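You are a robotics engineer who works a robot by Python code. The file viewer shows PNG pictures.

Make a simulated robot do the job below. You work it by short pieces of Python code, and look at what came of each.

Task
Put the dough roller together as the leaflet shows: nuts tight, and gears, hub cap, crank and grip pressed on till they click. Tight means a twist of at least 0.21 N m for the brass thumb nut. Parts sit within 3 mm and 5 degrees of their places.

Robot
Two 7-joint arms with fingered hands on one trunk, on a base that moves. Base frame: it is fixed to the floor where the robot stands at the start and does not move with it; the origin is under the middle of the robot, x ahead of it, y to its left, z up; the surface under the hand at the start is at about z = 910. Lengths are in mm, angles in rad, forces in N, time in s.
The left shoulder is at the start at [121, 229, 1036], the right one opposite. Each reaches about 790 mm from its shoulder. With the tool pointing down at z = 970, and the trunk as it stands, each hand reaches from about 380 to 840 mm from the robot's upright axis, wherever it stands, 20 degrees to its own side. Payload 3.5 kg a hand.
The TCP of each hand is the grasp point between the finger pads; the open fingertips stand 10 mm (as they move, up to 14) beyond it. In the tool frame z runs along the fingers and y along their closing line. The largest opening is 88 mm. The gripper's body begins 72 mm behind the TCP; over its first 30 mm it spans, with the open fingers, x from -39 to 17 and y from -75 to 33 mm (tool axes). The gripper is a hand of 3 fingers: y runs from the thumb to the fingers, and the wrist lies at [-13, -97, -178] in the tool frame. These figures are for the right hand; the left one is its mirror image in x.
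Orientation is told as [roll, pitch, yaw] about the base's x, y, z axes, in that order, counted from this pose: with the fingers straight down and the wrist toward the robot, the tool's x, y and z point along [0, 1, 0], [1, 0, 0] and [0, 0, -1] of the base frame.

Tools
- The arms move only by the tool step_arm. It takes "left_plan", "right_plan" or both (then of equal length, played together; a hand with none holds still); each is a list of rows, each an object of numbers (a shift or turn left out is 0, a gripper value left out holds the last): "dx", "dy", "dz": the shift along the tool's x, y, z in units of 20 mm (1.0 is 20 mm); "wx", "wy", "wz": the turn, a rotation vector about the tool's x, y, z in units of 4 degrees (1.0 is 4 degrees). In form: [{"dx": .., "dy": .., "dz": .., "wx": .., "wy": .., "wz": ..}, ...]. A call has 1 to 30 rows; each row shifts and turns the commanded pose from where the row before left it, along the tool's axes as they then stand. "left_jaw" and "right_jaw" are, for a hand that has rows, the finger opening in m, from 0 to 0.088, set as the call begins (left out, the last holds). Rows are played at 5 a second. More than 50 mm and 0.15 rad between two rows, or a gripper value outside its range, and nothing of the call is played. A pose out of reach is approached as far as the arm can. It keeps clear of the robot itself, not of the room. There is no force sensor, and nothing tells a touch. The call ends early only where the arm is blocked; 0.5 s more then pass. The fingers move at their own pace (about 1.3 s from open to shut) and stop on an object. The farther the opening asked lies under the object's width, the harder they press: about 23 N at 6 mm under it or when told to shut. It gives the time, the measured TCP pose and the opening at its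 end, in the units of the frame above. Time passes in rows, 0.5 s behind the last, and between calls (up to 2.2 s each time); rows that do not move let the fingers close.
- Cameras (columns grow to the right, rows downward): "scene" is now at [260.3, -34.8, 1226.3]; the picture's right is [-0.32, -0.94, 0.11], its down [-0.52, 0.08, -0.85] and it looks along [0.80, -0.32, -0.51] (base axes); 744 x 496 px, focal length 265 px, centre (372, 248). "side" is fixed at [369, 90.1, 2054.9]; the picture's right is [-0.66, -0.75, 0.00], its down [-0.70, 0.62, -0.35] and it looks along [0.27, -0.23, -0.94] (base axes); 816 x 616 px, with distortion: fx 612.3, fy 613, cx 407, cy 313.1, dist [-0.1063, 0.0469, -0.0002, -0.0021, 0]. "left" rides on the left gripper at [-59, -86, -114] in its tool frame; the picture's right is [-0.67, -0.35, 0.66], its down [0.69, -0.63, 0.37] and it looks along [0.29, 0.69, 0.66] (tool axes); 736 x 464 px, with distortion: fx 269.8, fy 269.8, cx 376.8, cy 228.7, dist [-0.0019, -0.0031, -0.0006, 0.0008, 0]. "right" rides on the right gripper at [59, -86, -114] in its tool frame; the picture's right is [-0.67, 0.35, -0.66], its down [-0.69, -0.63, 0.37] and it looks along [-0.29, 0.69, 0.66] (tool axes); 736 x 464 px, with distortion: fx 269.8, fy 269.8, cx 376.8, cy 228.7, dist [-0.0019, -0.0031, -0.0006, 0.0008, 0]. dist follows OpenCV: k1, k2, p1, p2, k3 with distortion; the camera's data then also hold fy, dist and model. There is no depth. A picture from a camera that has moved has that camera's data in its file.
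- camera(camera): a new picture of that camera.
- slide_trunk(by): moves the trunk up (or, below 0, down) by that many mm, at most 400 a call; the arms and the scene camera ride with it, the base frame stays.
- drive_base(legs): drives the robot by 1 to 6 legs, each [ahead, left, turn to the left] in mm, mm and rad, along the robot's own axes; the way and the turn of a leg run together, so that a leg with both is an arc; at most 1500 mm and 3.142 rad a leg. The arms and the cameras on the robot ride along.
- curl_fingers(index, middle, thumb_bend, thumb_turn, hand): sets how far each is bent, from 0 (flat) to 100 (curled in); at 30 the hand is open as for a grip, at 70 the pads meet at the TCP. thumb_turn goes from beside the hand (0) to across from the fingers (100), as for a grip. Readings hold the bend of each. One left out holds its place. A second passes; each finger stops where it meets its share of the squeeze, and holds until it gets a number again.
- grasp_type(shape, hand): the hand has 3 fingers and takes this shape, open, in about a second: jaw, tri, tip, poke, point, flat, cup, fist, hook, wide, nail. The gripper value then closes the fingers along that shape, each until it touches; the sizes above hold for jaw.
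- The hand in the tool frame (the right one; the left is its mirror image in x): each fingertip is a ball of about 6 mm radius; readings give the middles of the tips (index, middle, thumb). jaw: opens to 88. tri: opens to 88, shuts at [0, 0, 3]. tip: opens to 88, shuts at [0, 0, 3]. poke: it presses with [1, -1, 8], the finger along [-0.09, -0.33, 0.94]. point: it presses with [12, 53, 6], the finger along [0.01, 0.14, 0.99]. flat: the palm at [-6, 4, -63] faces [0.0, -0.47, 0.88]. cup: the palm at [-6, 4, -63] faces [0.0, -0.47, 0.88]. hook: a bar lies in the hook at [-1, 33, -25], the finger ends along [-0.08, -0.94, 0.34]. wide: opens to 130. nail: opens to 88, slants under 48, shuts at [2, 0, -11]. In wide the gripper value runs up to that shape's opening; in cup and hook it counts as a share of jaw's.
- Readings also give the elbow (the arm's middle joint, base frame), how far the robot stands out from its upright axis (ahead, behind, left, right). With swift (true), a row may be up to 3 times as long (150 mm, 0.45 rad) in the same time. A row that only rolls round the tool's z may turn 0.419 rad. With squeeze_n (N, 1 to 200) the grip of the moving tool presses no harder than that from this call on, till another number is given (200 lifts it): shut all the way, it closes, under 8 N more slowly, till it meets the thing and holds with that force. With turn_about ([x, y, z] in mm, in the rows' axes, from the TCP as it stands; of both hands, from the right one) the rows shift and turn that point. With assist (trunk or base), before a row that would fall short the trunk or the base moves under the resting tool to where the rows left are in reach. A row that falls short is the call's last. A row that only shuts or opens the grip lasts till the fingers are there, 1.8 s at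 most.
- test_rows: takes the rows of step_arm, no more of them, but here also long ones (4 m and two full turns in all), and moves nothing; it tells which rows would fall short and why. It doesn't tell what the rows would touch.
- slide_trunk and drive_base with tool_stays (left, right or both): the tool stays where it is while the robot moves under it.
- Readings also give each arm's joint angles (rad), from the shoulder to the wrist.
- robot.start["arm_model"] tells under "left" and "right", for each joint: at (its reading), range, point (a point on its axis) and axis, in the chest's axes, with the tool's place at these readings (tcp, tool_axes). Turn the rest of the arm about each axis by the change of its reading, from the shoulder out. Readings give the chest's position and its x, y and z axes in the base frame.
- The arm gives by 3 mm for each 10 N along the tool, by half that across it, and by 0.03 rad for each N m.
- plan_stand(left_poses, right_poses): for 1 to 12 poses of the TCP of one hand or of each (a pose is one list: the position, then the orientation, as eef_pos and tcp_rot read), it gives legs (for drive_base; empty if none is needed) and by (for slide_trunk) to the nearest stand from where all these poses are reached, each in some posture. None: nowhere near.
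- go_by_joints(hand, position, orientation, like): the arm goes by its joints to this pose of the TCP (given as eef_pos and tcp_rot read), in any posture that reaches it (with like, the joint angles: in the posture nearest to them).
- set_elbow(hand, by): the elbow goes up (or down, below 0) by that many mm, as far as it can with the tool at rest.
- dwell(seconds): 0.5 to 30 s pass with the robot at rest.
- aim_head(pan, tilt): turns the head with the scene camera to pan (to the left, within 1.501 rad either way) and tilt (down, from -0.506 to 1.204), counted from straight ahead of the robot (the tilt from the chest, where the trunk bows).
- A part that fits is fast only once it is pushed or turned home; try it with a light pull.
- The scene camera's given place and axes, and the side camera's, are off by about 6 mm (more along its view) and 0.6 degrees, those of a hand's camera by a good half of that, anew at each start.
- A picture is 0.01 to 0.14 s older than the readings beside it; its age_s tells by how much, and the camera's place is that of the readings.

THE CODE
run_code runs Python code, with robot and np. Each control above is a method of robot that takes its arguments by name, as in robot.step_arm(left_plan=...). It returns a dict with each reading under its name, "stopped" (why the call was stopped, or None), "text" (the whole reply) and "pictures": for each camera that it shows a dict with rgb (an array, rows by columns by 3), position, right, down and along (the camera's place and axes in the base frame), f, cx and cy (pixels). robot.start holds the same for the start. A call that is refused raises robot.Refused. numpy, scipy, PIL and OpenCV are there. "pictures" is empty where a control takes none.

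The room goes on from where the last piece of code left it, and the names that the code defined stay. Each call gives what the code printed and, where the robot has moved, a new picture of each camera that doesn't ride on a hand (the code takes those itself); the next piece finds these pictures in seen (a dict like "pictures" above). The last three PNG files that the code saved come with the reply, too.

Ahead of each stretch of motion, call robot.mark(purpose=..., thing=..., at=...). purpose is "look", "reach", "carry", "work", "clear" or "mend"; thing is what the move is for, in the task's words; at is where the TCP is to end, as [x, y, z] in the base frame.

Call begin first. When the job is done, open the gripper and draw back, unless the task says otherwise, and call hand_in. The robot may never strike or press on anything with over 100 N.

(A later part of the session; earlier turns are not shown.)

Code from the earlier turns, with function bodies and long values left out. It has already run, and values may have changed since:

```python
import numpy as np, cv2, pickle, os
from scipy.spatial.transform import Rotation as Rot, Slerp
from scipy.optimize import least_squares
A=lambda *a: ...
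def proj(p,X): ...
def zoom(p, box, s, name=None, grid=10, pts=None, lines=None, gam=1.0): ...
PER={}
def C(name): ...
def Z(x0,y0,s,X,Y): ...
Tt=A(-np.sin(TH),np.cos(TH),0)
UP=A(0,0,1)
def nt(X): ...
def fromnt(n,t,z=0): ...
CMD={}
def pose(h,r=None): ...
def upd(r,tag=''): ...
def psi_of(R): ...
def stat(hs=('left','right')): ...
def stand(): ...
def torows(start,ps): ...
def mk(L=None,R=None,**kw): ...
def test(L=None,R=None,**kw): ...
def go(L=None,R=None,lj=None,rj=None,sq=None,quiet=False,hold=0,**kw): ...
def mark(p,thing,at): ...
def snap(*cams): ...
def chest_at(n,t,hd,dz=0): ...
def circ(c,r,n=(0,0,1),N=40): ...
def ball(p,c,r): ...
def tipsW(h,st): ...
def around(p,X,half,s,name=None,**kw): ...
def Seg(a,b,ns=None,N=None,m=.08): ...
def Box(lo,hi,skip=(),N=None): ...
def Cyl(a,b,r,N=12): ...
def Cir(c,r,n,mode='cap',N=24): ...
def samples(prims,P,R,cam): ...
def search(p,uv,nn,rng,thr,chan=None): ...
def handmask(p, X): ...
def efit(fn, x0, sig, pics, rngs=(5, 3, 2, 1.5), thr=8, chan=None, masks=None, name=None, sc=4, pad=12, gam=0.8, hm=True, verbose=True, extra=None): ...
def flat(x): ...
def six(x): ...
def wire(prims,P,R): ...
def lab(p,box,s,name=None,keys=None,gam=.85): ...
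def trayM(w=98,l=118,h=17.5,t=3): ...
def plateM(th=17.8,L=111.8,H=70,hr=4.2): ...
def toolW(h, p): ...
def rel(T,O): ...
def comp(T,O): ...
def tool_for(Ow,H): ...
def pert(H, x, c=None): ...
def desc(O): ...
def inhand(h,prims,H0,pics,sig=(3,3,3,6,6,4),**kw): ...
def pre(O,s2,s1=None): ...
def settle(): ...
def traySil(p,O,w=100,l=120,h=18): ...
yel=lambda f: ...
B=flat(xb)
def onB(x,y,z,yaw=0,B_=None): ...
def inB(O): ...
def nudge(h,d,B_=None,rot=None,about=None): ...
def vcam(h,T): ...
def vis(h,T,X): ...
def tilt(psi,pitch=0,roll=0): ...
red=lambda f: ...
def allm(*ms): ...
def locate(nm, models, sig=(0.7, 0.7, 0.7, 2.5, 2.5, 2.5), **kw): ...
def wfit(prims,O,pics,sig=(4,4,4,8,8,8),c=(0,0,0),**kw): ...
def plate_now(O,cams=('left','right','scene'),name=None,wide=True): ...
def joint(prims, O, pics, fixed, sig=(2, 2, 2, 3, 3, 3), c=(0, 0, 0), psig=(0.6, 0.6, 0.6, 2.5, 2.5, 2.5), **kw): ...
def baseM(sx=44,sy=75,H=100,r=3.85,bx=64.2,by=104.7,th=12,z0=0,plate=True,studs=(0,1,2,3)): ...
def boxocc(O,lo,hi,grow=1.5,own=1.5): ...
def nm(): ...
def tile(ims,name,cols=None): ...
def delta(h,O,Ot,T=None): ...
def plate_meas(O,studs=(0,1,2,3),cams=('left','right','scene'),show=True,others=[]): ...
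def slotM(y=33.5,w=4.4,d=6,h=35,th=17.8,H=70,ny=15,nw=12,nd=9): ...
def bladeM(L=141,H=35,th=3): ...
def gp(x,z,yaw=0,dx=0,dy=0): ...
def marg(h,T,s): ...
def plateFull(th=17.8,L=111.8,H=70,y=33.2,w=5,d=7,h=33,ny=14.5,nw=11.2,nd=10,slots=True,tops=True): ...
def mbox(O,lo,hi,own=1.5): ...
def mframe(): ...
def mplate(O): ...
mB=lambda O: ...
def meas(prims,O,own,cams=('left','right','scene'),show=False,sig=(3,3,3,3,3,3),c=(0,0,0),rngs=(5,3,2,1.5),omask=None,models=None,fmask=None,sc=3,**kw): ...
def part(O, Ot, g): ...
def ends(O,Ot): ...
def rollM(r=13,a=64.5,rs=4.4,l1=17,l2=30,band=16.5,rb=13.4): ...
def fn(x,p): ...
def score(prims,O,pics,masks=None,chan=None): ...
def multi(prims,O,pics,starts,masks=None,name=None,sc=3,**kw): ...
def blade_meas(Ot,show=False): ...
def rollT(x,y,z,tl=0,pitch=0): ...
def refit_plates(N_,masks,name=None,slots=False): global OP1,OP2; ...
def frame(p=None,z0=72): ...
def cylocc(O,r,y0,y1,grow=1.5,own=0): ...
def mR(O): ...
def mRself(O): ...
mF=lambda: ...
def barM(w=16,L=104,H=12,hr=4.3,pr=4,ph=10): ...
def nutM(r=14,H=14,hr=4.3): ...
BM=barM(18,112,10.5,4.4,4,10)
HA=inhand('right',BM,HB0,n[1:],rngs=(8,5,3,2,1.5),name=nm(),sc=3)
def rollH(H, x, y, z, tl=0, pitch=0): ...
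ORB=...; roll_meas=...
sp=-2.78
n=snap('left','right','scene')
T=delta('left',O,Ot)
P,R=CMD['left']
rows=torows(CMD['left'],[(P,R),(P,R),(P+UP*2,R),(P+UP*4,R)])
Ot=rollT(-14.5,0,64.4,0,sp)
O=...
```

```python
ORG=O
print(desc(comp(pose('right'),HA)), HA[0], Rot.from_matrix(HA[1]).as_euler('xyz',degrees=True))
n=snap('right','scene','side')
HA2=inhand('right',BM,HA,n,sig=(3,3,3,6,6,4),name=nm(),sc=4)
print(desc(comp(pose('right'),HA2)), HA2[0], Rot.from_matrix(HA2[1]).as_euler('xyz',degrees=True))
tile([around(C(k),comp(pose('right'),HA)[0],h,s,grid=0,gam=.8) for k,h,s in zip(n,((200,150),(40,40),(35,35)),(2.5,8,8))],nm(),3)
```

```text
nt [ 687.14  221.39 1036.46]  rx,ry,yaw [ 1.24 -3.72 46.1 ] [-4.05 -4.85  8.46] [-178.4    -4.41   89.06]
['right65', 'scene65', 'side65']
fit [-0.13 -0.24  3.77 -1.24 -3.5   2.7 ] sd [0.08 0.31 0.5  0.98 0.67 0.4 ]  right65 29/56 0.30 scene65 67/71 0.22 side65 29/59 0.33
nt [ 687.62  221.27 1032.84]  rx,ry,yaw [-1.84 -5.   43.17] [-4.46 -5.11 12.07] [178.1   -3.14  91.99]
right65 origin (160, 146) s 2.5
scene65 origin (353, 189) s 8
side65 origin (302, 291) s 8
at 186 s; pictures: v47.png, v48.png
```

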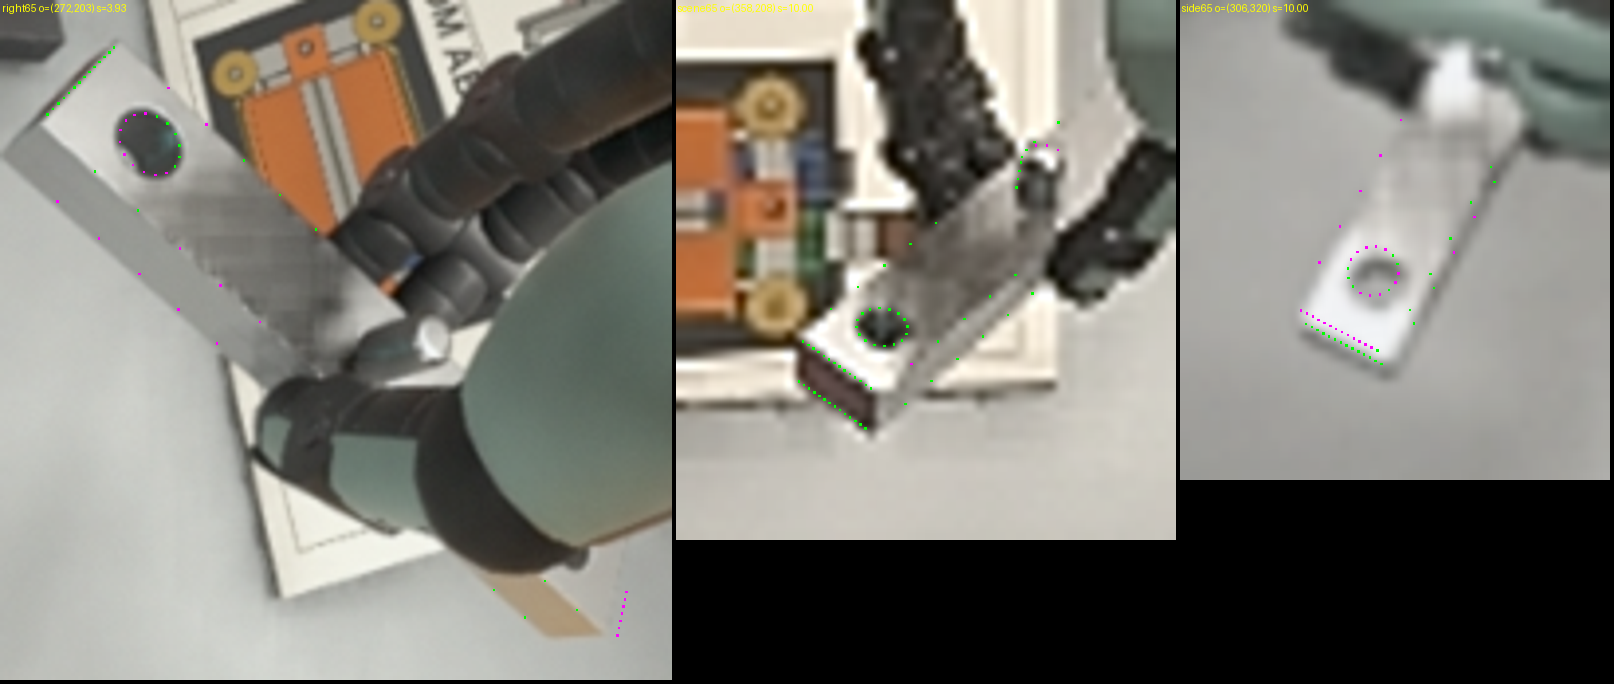

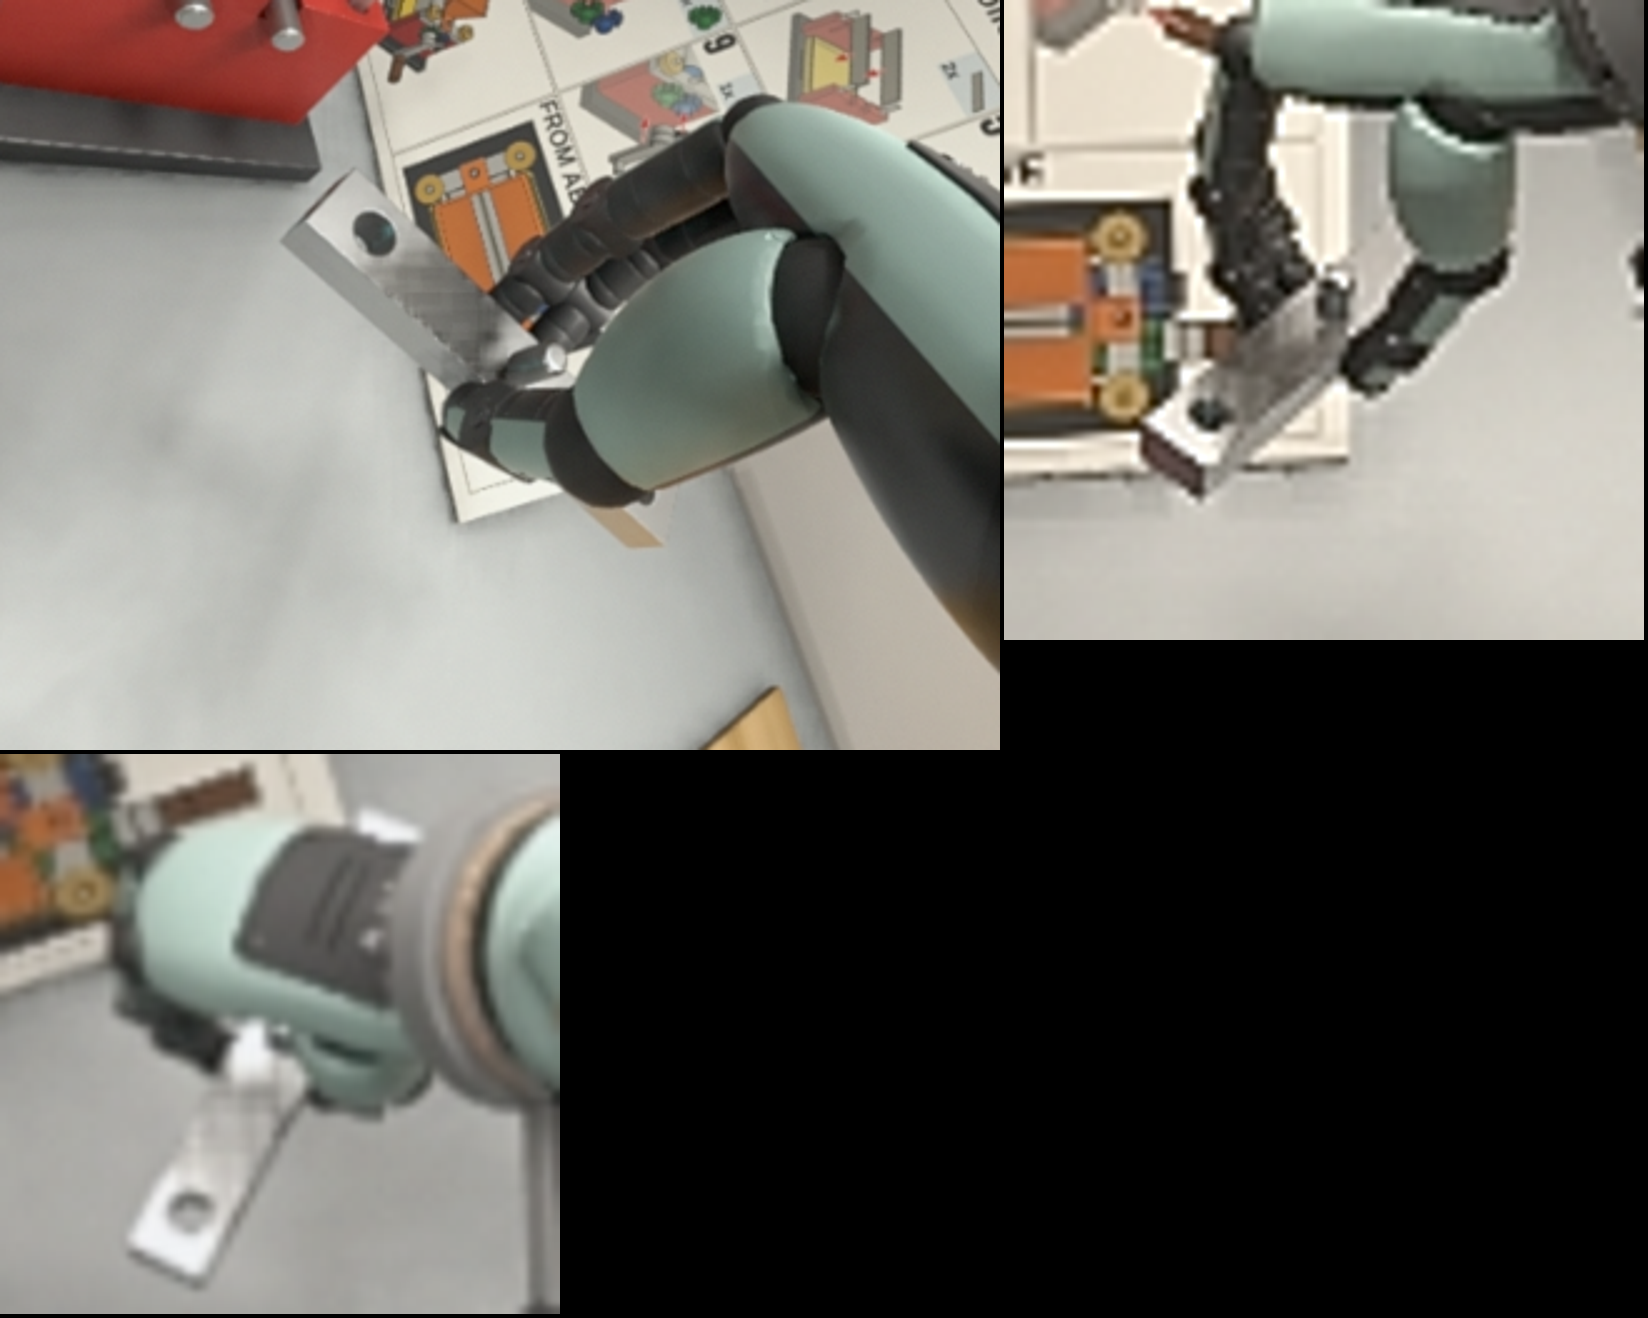

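```python
a=zoom(C('right65'),(265,205,365,305),9,grid=0,gam=.9)
b=zoom(C('right65'),(360,275,440,375),9,grid=0,gam=1.3)
c=zoom(C('scene65'),(365,205,415,255),14,grid=0,gam=1.2)
d=zoom(C('side65'),(310,290,365,365),10,grid=0,gam=1.5)
tile([a,b,c,d],nm(),2)
```

```text
at 186 s; pictures: v49.png
```

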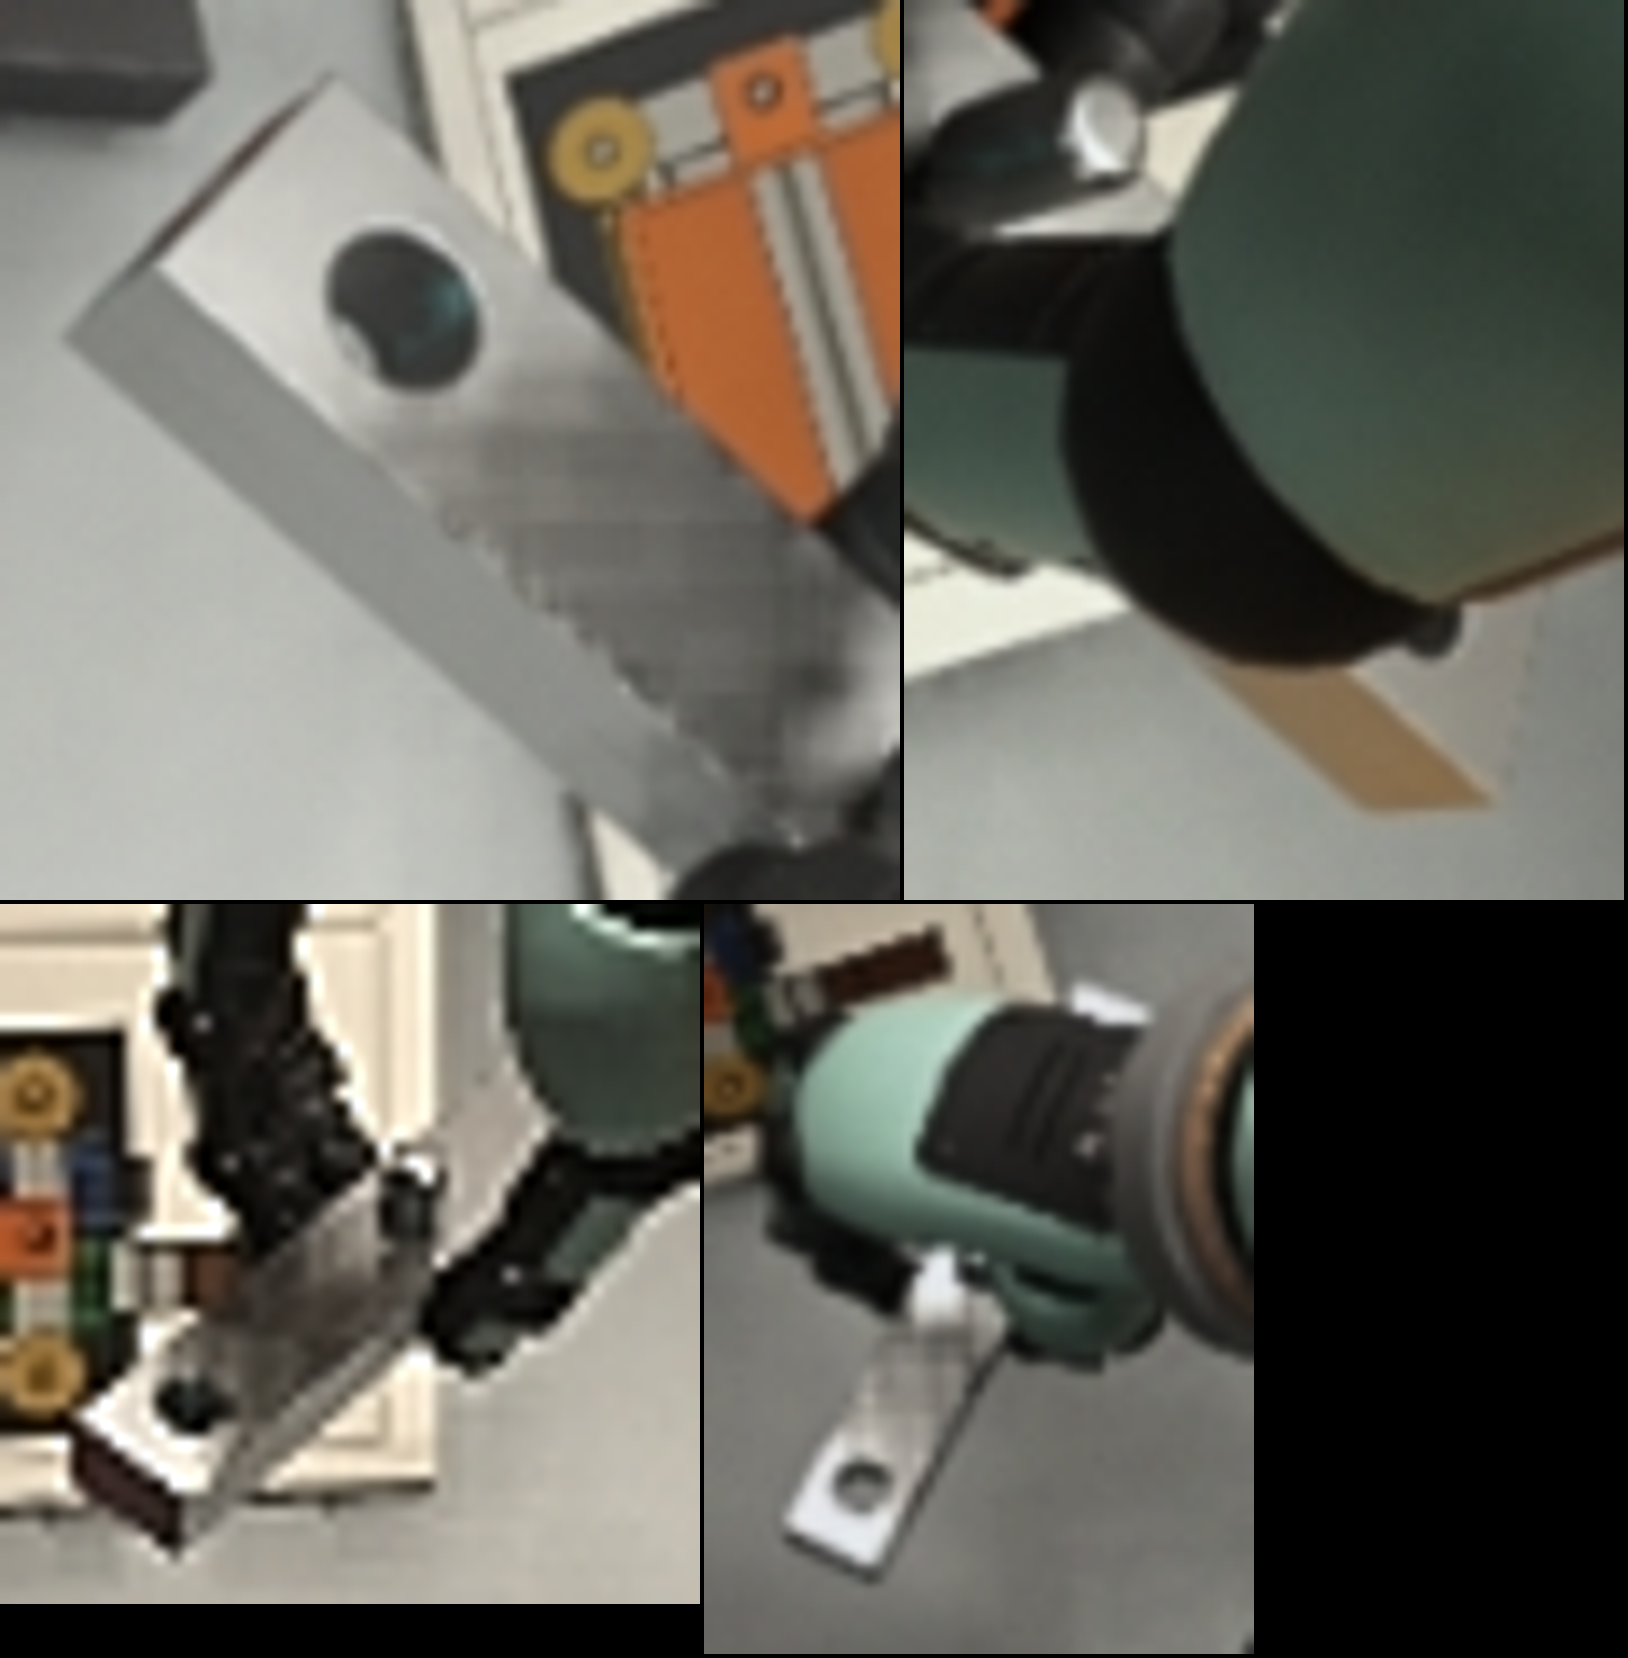

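```python
def barpts(w,L,H,ph):
    return dict(a=(w/2,L/2,H),b=(-w/2,L/2,H),c=(-w/2,L/2,0),d=(w/2,L/2,0),h=(0,44,H),p=(0,0,H+ph),e=(-w/2,-L/2,0),f=(-w/2,-L/2,H),g=(w/2,-L/2,H))
ob=[('right65',k,Z(265,205,9,*v)) for k,v in dict(a=(335,72),b=(160,266),c=(63,340),h=(404,310)).items()]
ob+=[('right65',k,Z(360,275,9,*v)) for k,v in dict(p=(204,125),e=(464,815),f=(596,803)).items()]
ob+=[('scene65',k,Z(365,205,14,*v)) for k,v in dict(a=(75,511),b=(185,606),c=(180,652),d=(75,566),h=(193,494),p=(412,261)).items()]
ob+=[('side65',k,Z(310,290,10,*v)) for k,v in dict(a=(82,620),b=(172,664),h=(158,582),g=(372,78)).items()]
def f(x,det=False):
    pts=barpts(*x[6:10]); r=[]
    for pic,k,uv in ob:
        p=C(pic); Ow=comp(toolW('right',p),pert(HA,x[:6])); e=proj(p,Ow[0]+Ow[1]@A(pts[k]))-uv
        if pic=='scene65': e=e+x[10:12]
        if pic=='side65': e=e+x[12:14]
        r.append(e)
        if det: print(pic,k,e.round(1))
    return np.r_[np.concatenate(r)/.4,x[10:14]/.7,(x[7]-112)/1]
s=least_squares(f,np.r_[np.zeros(6),18,112,10,10,0,0,0,0]); print(s.x); f(s.x,True)
HA=pert(HA,s.x[:6]); print(HA[0], Rot.from_matrix(HA[1]).as_euler('xyz',degrees=True))
def barM(w=18,L=112,H=8,hr=4.6,pr=3,ph=14):
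    return Box((-w/2,-L/2,0),(w/2,L/2,H),N=14)[:4]+[Seg((sx*w/2,-L/2,z),(sx*w/2,L/2,z),[(sx,0,0),(0,0,1 if z else -1)],N=30,m=.03) for sx in(-1,1) for z in(0,H)]+[Cir((0,s*44,H),hr,(0,0,1),'hole',18) for s in(-1,1)]+[Cyl((0,0,H+1),(0,0,H+ph-2),pr,N=5),Cir((0,0,H+ph-.7),pr,(0,0,1),'far',12)]
def fn(x,p): return [(barM(*x[6:12]),*comp(toolW('right',p),pert(HA,x[:6])))]
x=efit(fn,np.r_[np.zeros(6),s.x[6:9],4.6,3,s.x[9]],[1,1,1,1,1,1,1,.3,1,1,1,1],['right65','scene65','side65'],rngs=(2,1.5),thr=4,name=nm(),sc=4)
```

```text
[  0.63  -0.72   3.71  -2.08  -1.05   1.03  17.72 111.4   11.2   11.43  -0.63   0.26  -0.25   0.7 ]
right65 a [0. 0.]
right65 b [-0.4 -0. ]
right65 c [0.1 0. ]
right65 h [0.2 0. ]
right65 p [-0.1 -0.1]
right65 e [ 0.1 -0.1]
right65 f [-0.1  0.1]
scene65 a [0.1 0.2]
scene65 b [ 0.5 -1.1]
scene65 c [-0. -0.]
scene65 d [-0.6  0.7]
scene65 h [-0.   0.5]
scene65 p [ 0.3 -0.3]
side65 a [-0.1 -0.2]
side65 b [ 0.  -0.1]
side65 h [-0.  0.]
side65 g [ 0.2 -0. ]
[-3.49 -5.34 12.26] [-179.47   -2.34   90.16]
fit [ -0.04   0.63   1.29  -0.51  -0.54   0.34  17.87 111.68  11.58   4.76   3.62  11.62] sd [0.11 0.15 0.25 0.7  0.18 0.14 0.2  0.2  0.26 0.09 0.25 0.75]  right65 87/96 0.33 scene65 92/97 0.23 side65 47/80 0.46
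at 186 s; pictures: v50.png
```

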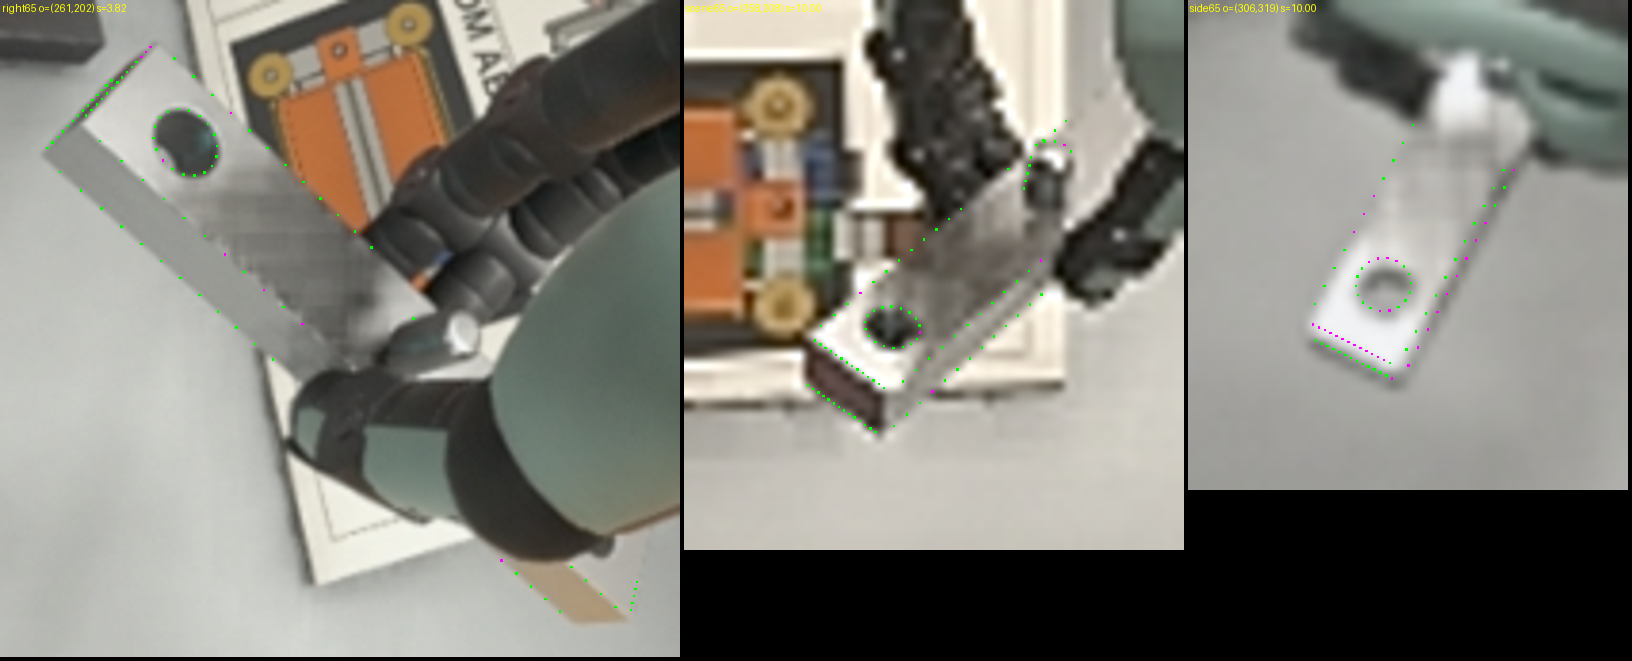

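```python
HA=pert(HA,x[:6]); BM=barM(18,112,11.8,4.8,3.7,11.8)
Oh=onB(0,75,106,90); Th=tool_for(Oh,HA); print(nt(Th[0]),psi_of(Th[1]),nt(Th[1][:,2]))
print(marg('right',Th,stand()))
PL,RL=CMD['left']; VL=(fromnt(705,640,1050),tilt(-45,12))
vis('left',VL,[onB(-44,75,100)[0],onB(44,75,100)[0],onB(0,75,70)[0]]); vis('right',Th,[onB(-44,75,100)[0],onB(44,75,100)[0],onB(0,75,70)[0]])
PR,RR=CMD['right']
Lw=[(PL+UP*45,RL),(VL[0]+UP*8,VL[1]),VL]
Rw=[(fromnt(675,300,1056),tilt(62,4)),(Th[0]+UP*12-Tt*30,Th[1]),Th]
PLn=mk(Lw,Rw,v=30,w=.11)
for a,b in zip(PLn['left'],PLn['right']): print(nt(a[0]).round(),nt(b[0]).round())
test(L=Lw,R=Rw)
```

```text
[ 653.2  524.2 1043.4] 93.36996614088628 [-0.    0.03 -1.  ]
0.59
left cam [ 592.  673. 1141.] px [[619.0, 76.0], [463.0, 143.0], [545.0, 147.0]] d [196. 220. 222.]
right cam [ 595.  433. 1155.] px [[295.0, 253.0], [396.0, 344.0], [322.0, 311.0]] d [157. 191. 193.]
[ 648.  443. 1019.] [ 685.  236. 1046.]
[ 648.  443. 1035.] [ 682.  252. 1048.]
[ 651.  455. 1055.] [ 679.  277. 1052.]
[ 657.  476. 1056.] [ 675.  304. 1055.]
[ 663.  497. 1056.] [ 671.  332. 1056.]
[ 670.  518. 1056.] [ 668.  359. 1056.]
[ 676.  539. 1057.] [ 665.  387. 1056.]
[ 682.  561. 1057.] [ 662.  415. 1056.]
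[ 688.  582. 1057.] [ 659.  443. 1056.]
[ 694.  603. 1058.] [ 656.  470. 1055.]
[ 700.  624. 1058.] [ 653.  498. 1053.]
[ 704.  638. 1058.] [ 653.  516. 1047.]
[ 705.  640. 1050.] [ 653.  524. 1043.]
test 13 rows: every row is in reach
left fingertips at the last pose, as now bent (base frame): [[896.0, 314.0, 1051.0], [908.0, 319.0, 1052.0], [881.0, 359.0, 1042.0]]
right fingertips at the last pose, as now bent (base frame): [[798.0, 259.0, 1041.0], [811.0, 255.0, 1042.0], [794.0, 233.0, 1041.0]]
at 186 s; pictures: scene, side
```

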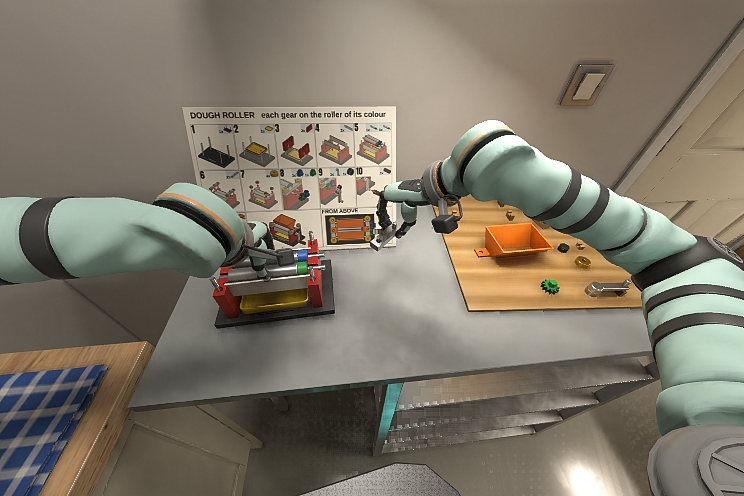

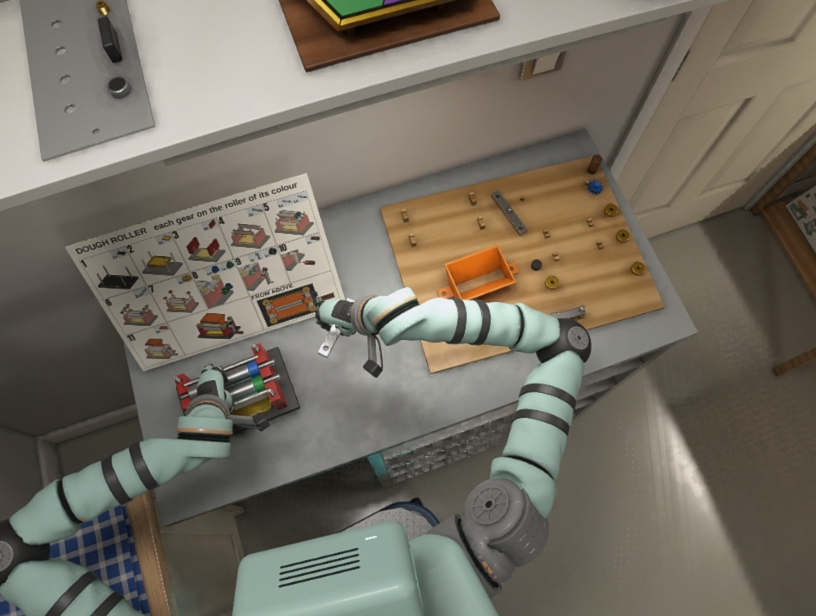

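```python
mark('carry','cap bar',Th[0])
go(L=Lw,R=Rw,v=30,w=.11,hold=1)
def mRoll(): return allm(mR(ORB),mR(ORG))
def mbar(O,own=0): return allm(boxocc(O,(-9,-56,0),(9,56,12),own=own))
def bar_meas(h,H,cams=('left','right','scene'),show=True,fixed=None,fm=None):
    n=snap(*cams); O=comp(pose(h),H)
    for k in n:
        if k.startswith('side'): continue
        locate(k,fixed or frame,masks=allm(mframe(),mRoll(),boxocc(O,(-9,-56,-1),(9,56,13),own=0),*([fm] if fm else [])),rngs=(4,2.5,1.5),verbose=False)
    print([PER[k].round(1).tolist() for k in n])
    O=multi(BM,O,n,[(0,0,0,0,0,0),(1.5,0,0,0,0,0),(-1.5,0,0,0,0,0),(0,0,1.5,0,0,0),(0,0,-1.5,0,0,0)],name=nm() if show else None,sig=(3,3,3,4,4,4),rngs=(4,2.5,1.5),thr=4,sc=4)
    Hn=rel(pose(h),O); hs=[(B[1].T@(O[0]+O[1]@A(0,s*44,0)-B[0])).round(1).tolist() for s in(1,-1)]
    print(inB(O),'holes',hs,'in hand',Hn[0].round(1)); return O,Hn,n
O,H_,n=bar_meas('right',HA)
```

```text
l t190 nt [ 703.8  638.3 1050.8] psi -44.9 z [ 0.15 -0.14 -0.98] err [-1.2 -1.7  0.8] rot [ 0.14 -0.18  0.1 ] w 34.1 q [ 1.3  1.4 -0.9  1.7  2.3 -1.  -0.2] el [ 347.  832. 1176.]
r t190 nt [ 653.9  523.4 1044.2] psi 93.4 z [ 0.    0.03 -1.  ] err [ 0.7 -0.8  0.8] rot [ 0.08 -0.22  0.04] w 11.6 q [ 1.6  0.3 -0.8  1.3  1.9 -1.5  0.2] el [ 575.  168. 1124.]
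['left66', 'right66', 'scene66']
[[0.2, -0.5, -1.0, 3.0, 0.8, -0.9], [-1.1, 0.2, 1.9, 2.7, 0.9, -2.0], [0.0, -0.2, 0.2, 1.3, 1.5, -0.5]]
  scores [198, 198, 131, 128, 116]
fit [ 0.   -0.    0.    0.    0.01  0.  ] sd [0.09 0.04 0.05 0.06 0.32 0.09]  left66 94/126 0.37 right66 81/91 0.29 scene66 81/98 0.33
inB [ -0.09  76.78 107.57] rx,ry,yaw [ 0.23 -1.18 89.6 ] holes [[-44.1, 77.1, 107.7], [43.9, 76.5, 107.4]] in hand [-2.8 -2.  12.9]
at 190 s; pictures: scene, side, v51.png
```

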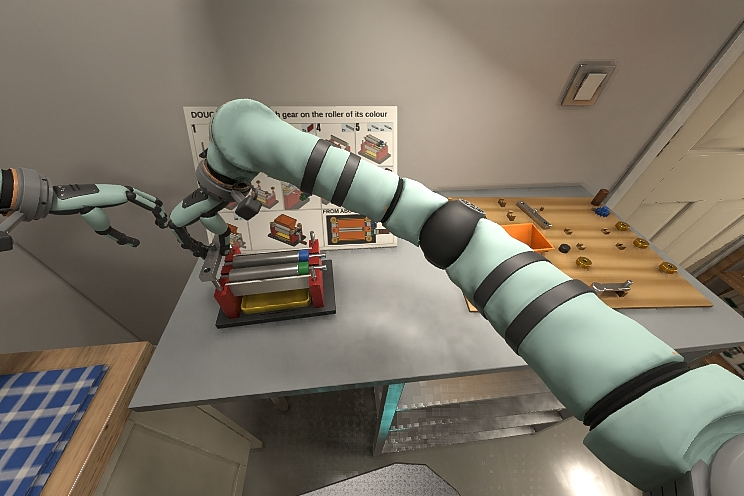

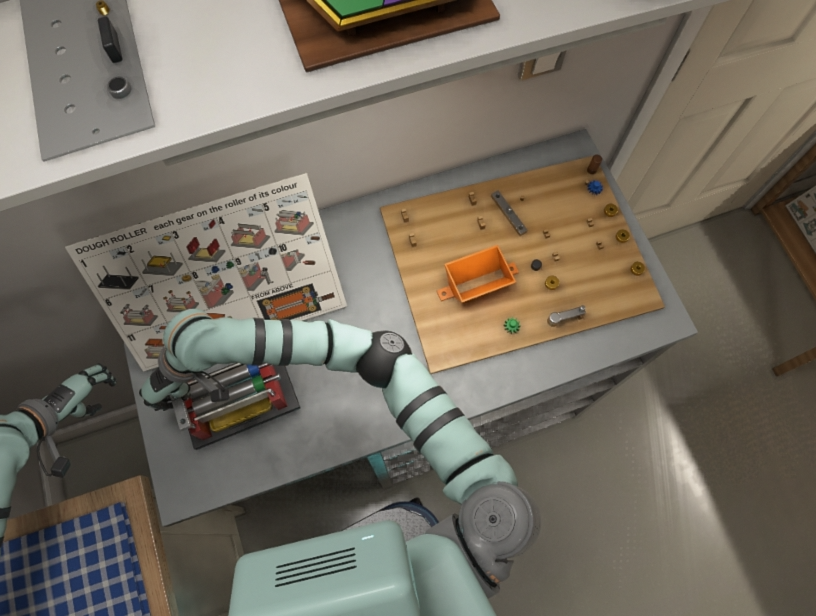

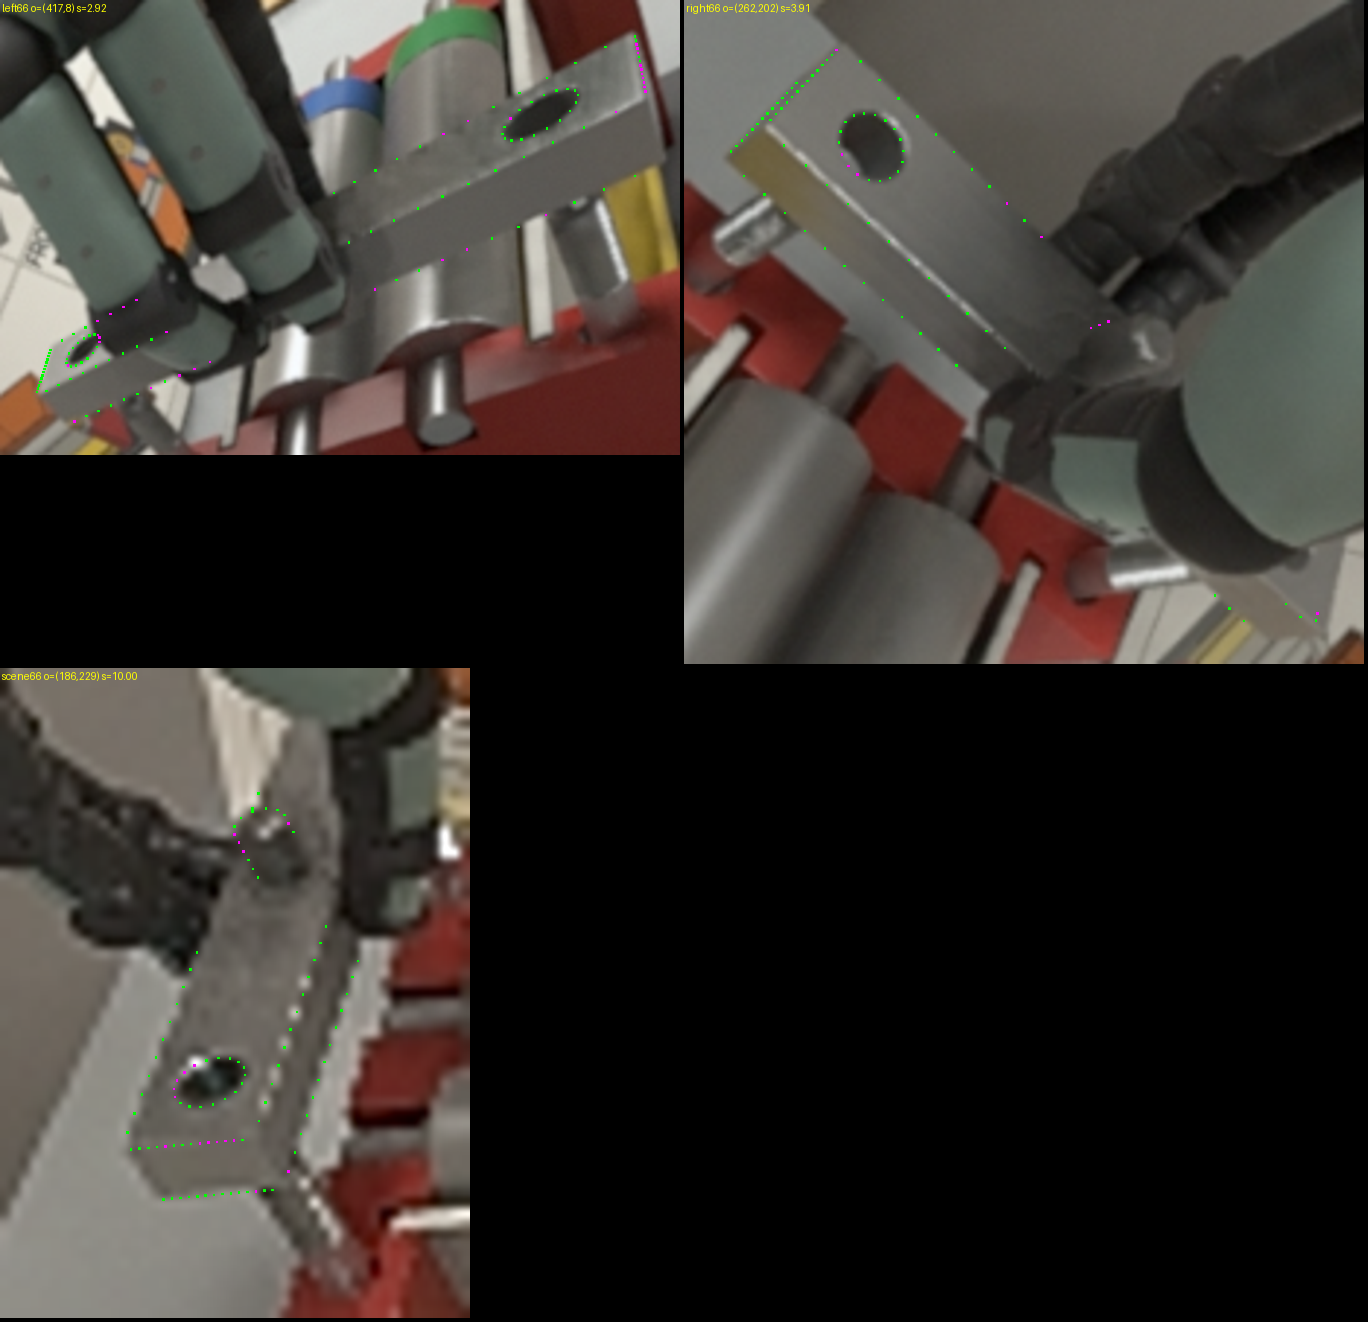

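```python
HA=H_
Ot=onB(0,75.2,101.5,90)
T=delta('right',O,Ot); print(nt(T[0]-CMD['right'][0]))
go(R=[T],v=4,w=.02,hold=1)
O,H_,n=bar_meas('right',HA,show=False)
```

```text
[ 0.09 -1.34 -6.12]
r t192 nt [ 653.2  522.1 1037.8] psi 93.9 z [ 0.    0.01 -1.  ] err [-0.1 -0.7  0.5] rot [-0.   -0.01  0.16] w 11.6 q [ 1.6  0.3 -0.8  1.3  1.9 -1.6  0.2] el [ 576.  166. 1126.]
['left67', 'right67', 'scene67']
[[0.3, -0.4, -1.1, 2.9, 1.1, -0.7], [-0.8, 1.0, -0.6, 1.4, 2.4, 1.1], [-0.4, -0.2, 0.5, 0.3, 1.2, 0.8]]
  scores [197, 196, 196, 195, 195]
fit [ 0.03 -0.04 -0.01  0.   -0.07  0.01] sd [0.09 0.04 0.05 0.07 0.32 0.09]  left67 95/126 0.29 right67 69/89 0.34 scene67 83/98 0.35
inB [ -0.79  75.25 101.46] rx,ry,yaw [-0.12  0.15 90.37] holes [[-44.8, 75.0, 101.4], [43.2, 75.5, 101.6]] in hand [-2.9 -2.  12.6]
at 192 s; pictures: scene, side
```

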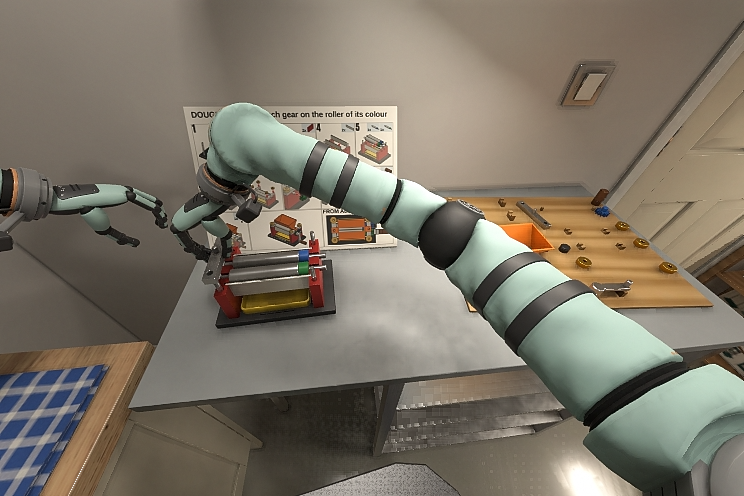

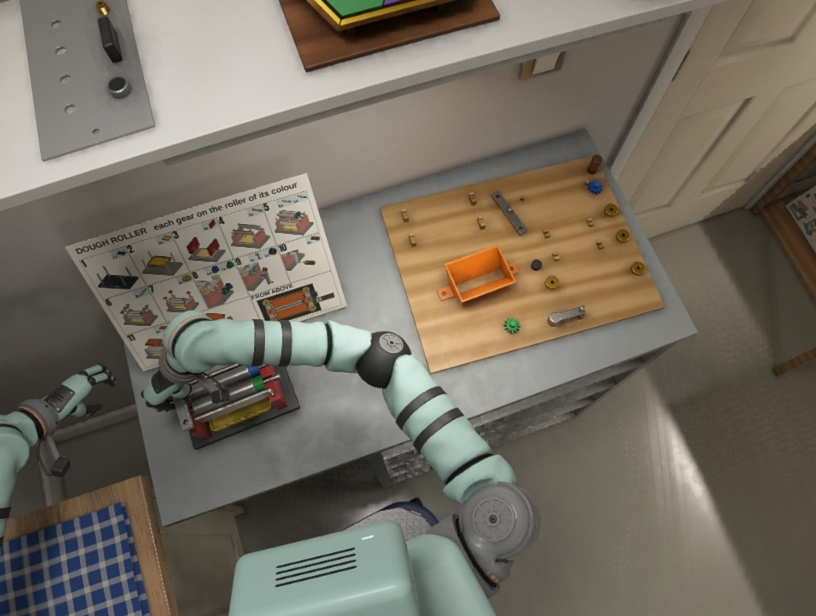

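```python
HA=H_
Ot=onB(-.2,75.1,101,90.1); T=delta('right',O,Ot)
mark('carry','cap bar',T[0]-UP*25)
go(R=[T,(T[0]-UP*8,T[1])],v=2.5,w=.02,blend=0)
ez=(pose('right')[0]-CMD['right'][0])[2]
if ez<1.5:
    go(R=[(T[0]-UP*25,T[1])],v=5)
O,H_,n=bar_meas('right',HA,show=True)
```

```text
r t193 nt [ 654.9  522.2 1030.9] psi 93.5 z [ 0.    0.01 -1.  ] err [ 1.  -0.6  2.1] rot [-0.03 -0.13 -0.03] w 11.5 q [ 1.5  0.3 -0.8  1.3  1.9 -1.6  0.2] el [ 576.  164. 1115.]
['left68', 'right68', 'scene68']
[[0.4, -0.3, -1.0, 2.5, 1.5, -1.2], [-1.3, 1.1, -0.1, 1.9, 2.2, -0.2], [-0.6, -0.2, 0.7, 0.3, 1.2, 0.9]]
  scores [115, 106, 102, 88, 75]
fit [-0.    0.02  0.11  0.22 -0.44  0.13] sd [0.12 0.06 0.08 0.11 0.48 0.13]  left68 37/135 0.36 right68 46/91 0.30 scene68 62/98 0.32
inB [ 0.13 73.88 96.77] rx,ry,yaw [ 0.88  0.94 87.14] holes [[-43.8, 76.1, 97.4], [44.1, 71.7, 96.1]] in hand [-2.1 -3.3 10.4]
at 193 s; pictures: scene, side, v52.png
```

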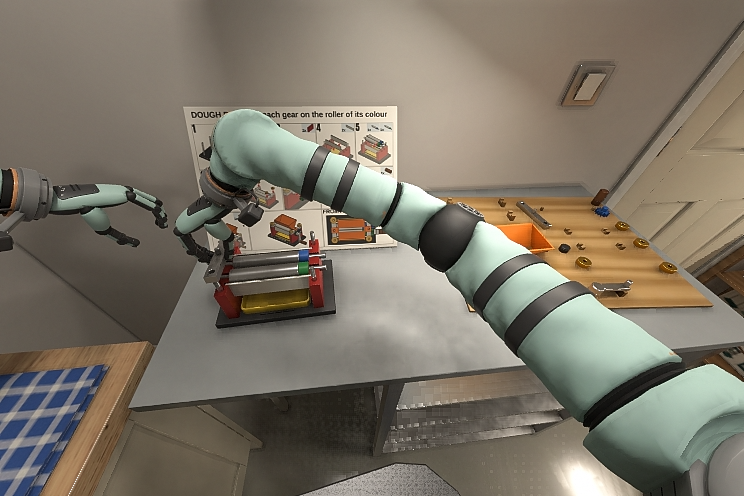

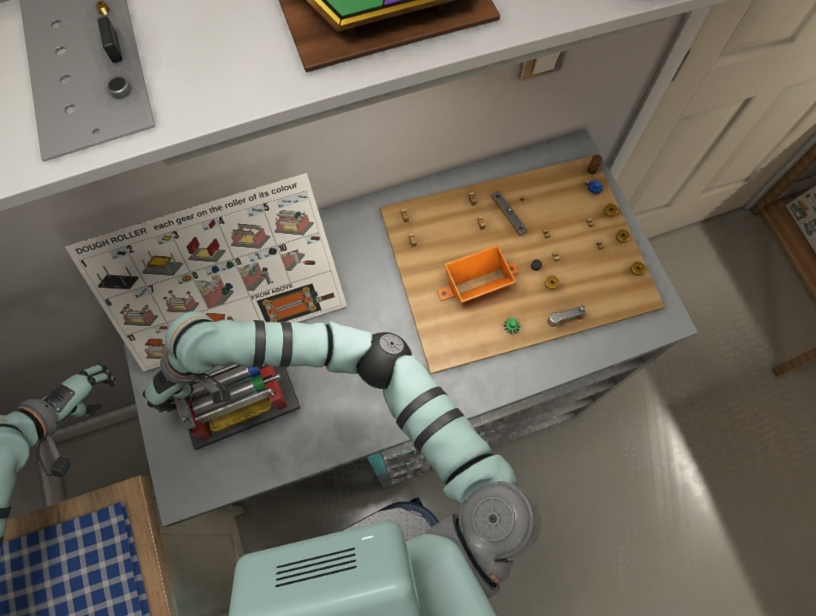

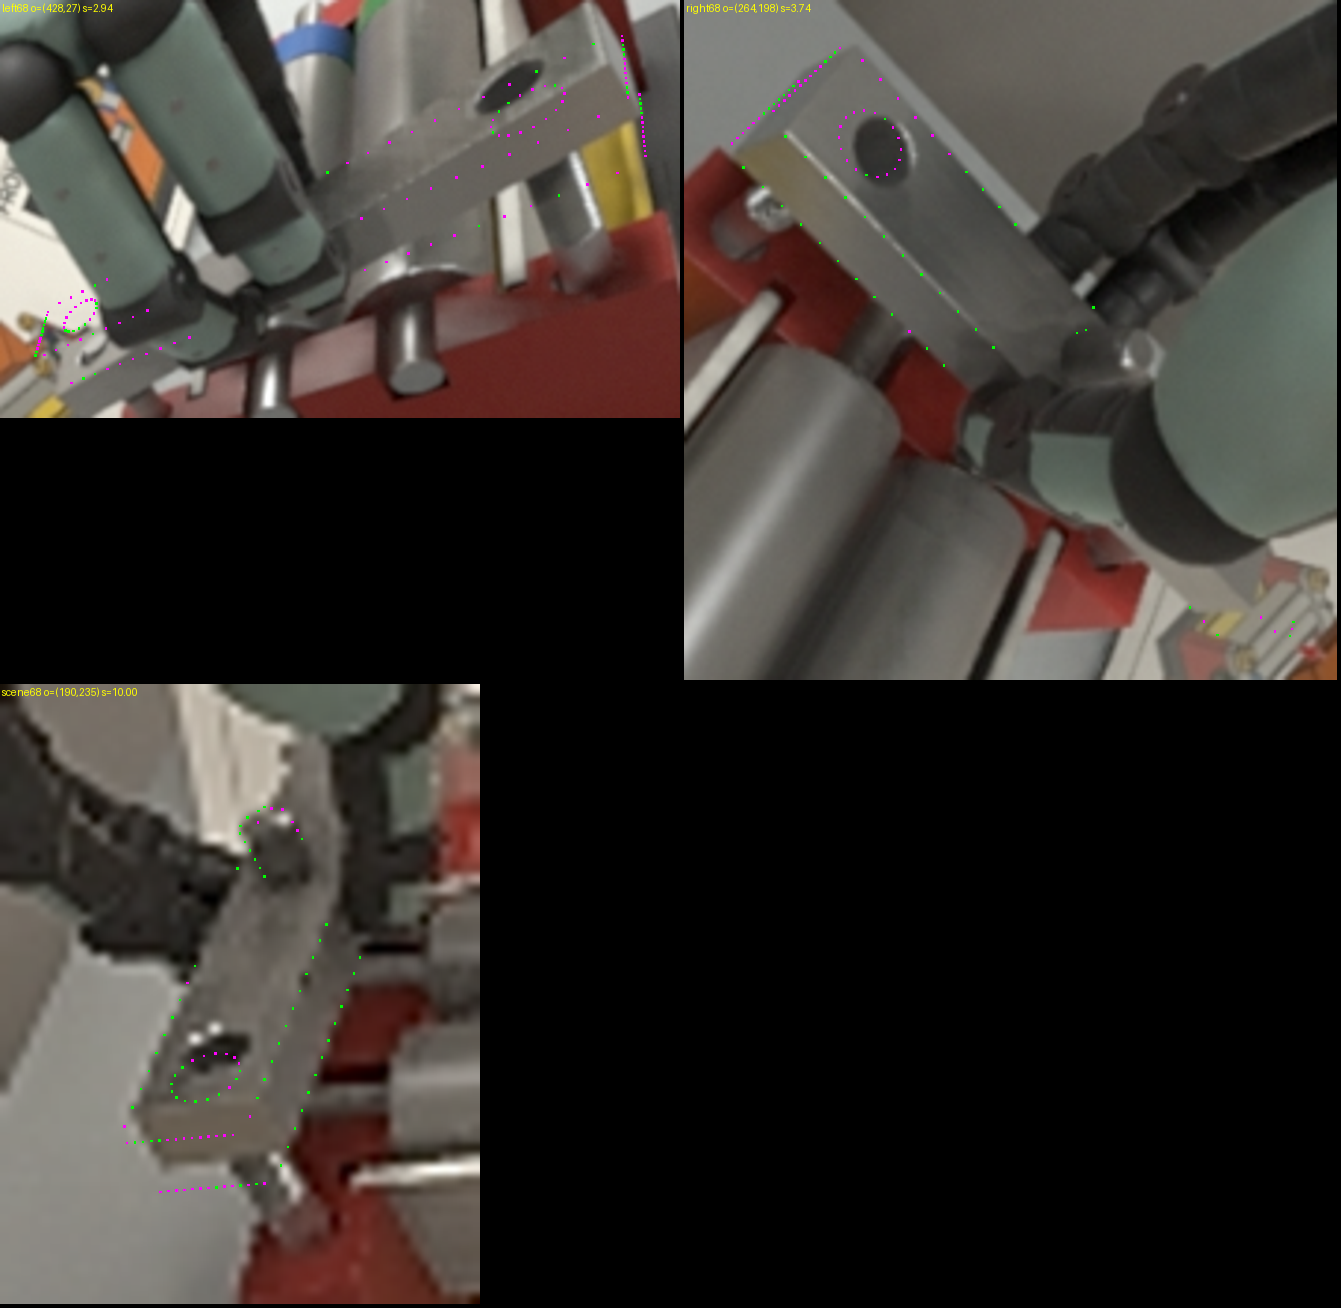

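```python
O0=comp(pose('right'),HA)
O=multi(BM,O0,n,[(0,dy,dz,a,0,0) for a in(5,7,9) for dy in(0,-1.5) for dz in (0,1.5)],name=nm(),sig=(3,3,3,4,4,4),rngs=(4,2.5,1.5),thr=4,sc=4)
def holes(O): return [(B[1].T@(O[0]+O[1]@A(0,s*44,0)-B[0])).round(1).tolist() for s in(1,-1)]
print(inB(O),holes(O))
```

```text
scores [234, 233, 233, 193, 152, 142, 139, 131, 127, 125, 125, 124]
fit [ 0.    0.01 -0.   -0.   -0.05 -0.01] sd [0.11 0.03 0.05 0.07 0.33 0.11]  left68 112/139 0.28 right68 76/84 0.23 scene68 91/98 0.31
inB [-0.61 74.86 94.97] rx,ry,yaw [ 8.67  0.73 92.01] [[-44.1, 73.4, 101.6], [42.9, 76.3, 88.3]]
at 193 s; pictures: v53.png
```

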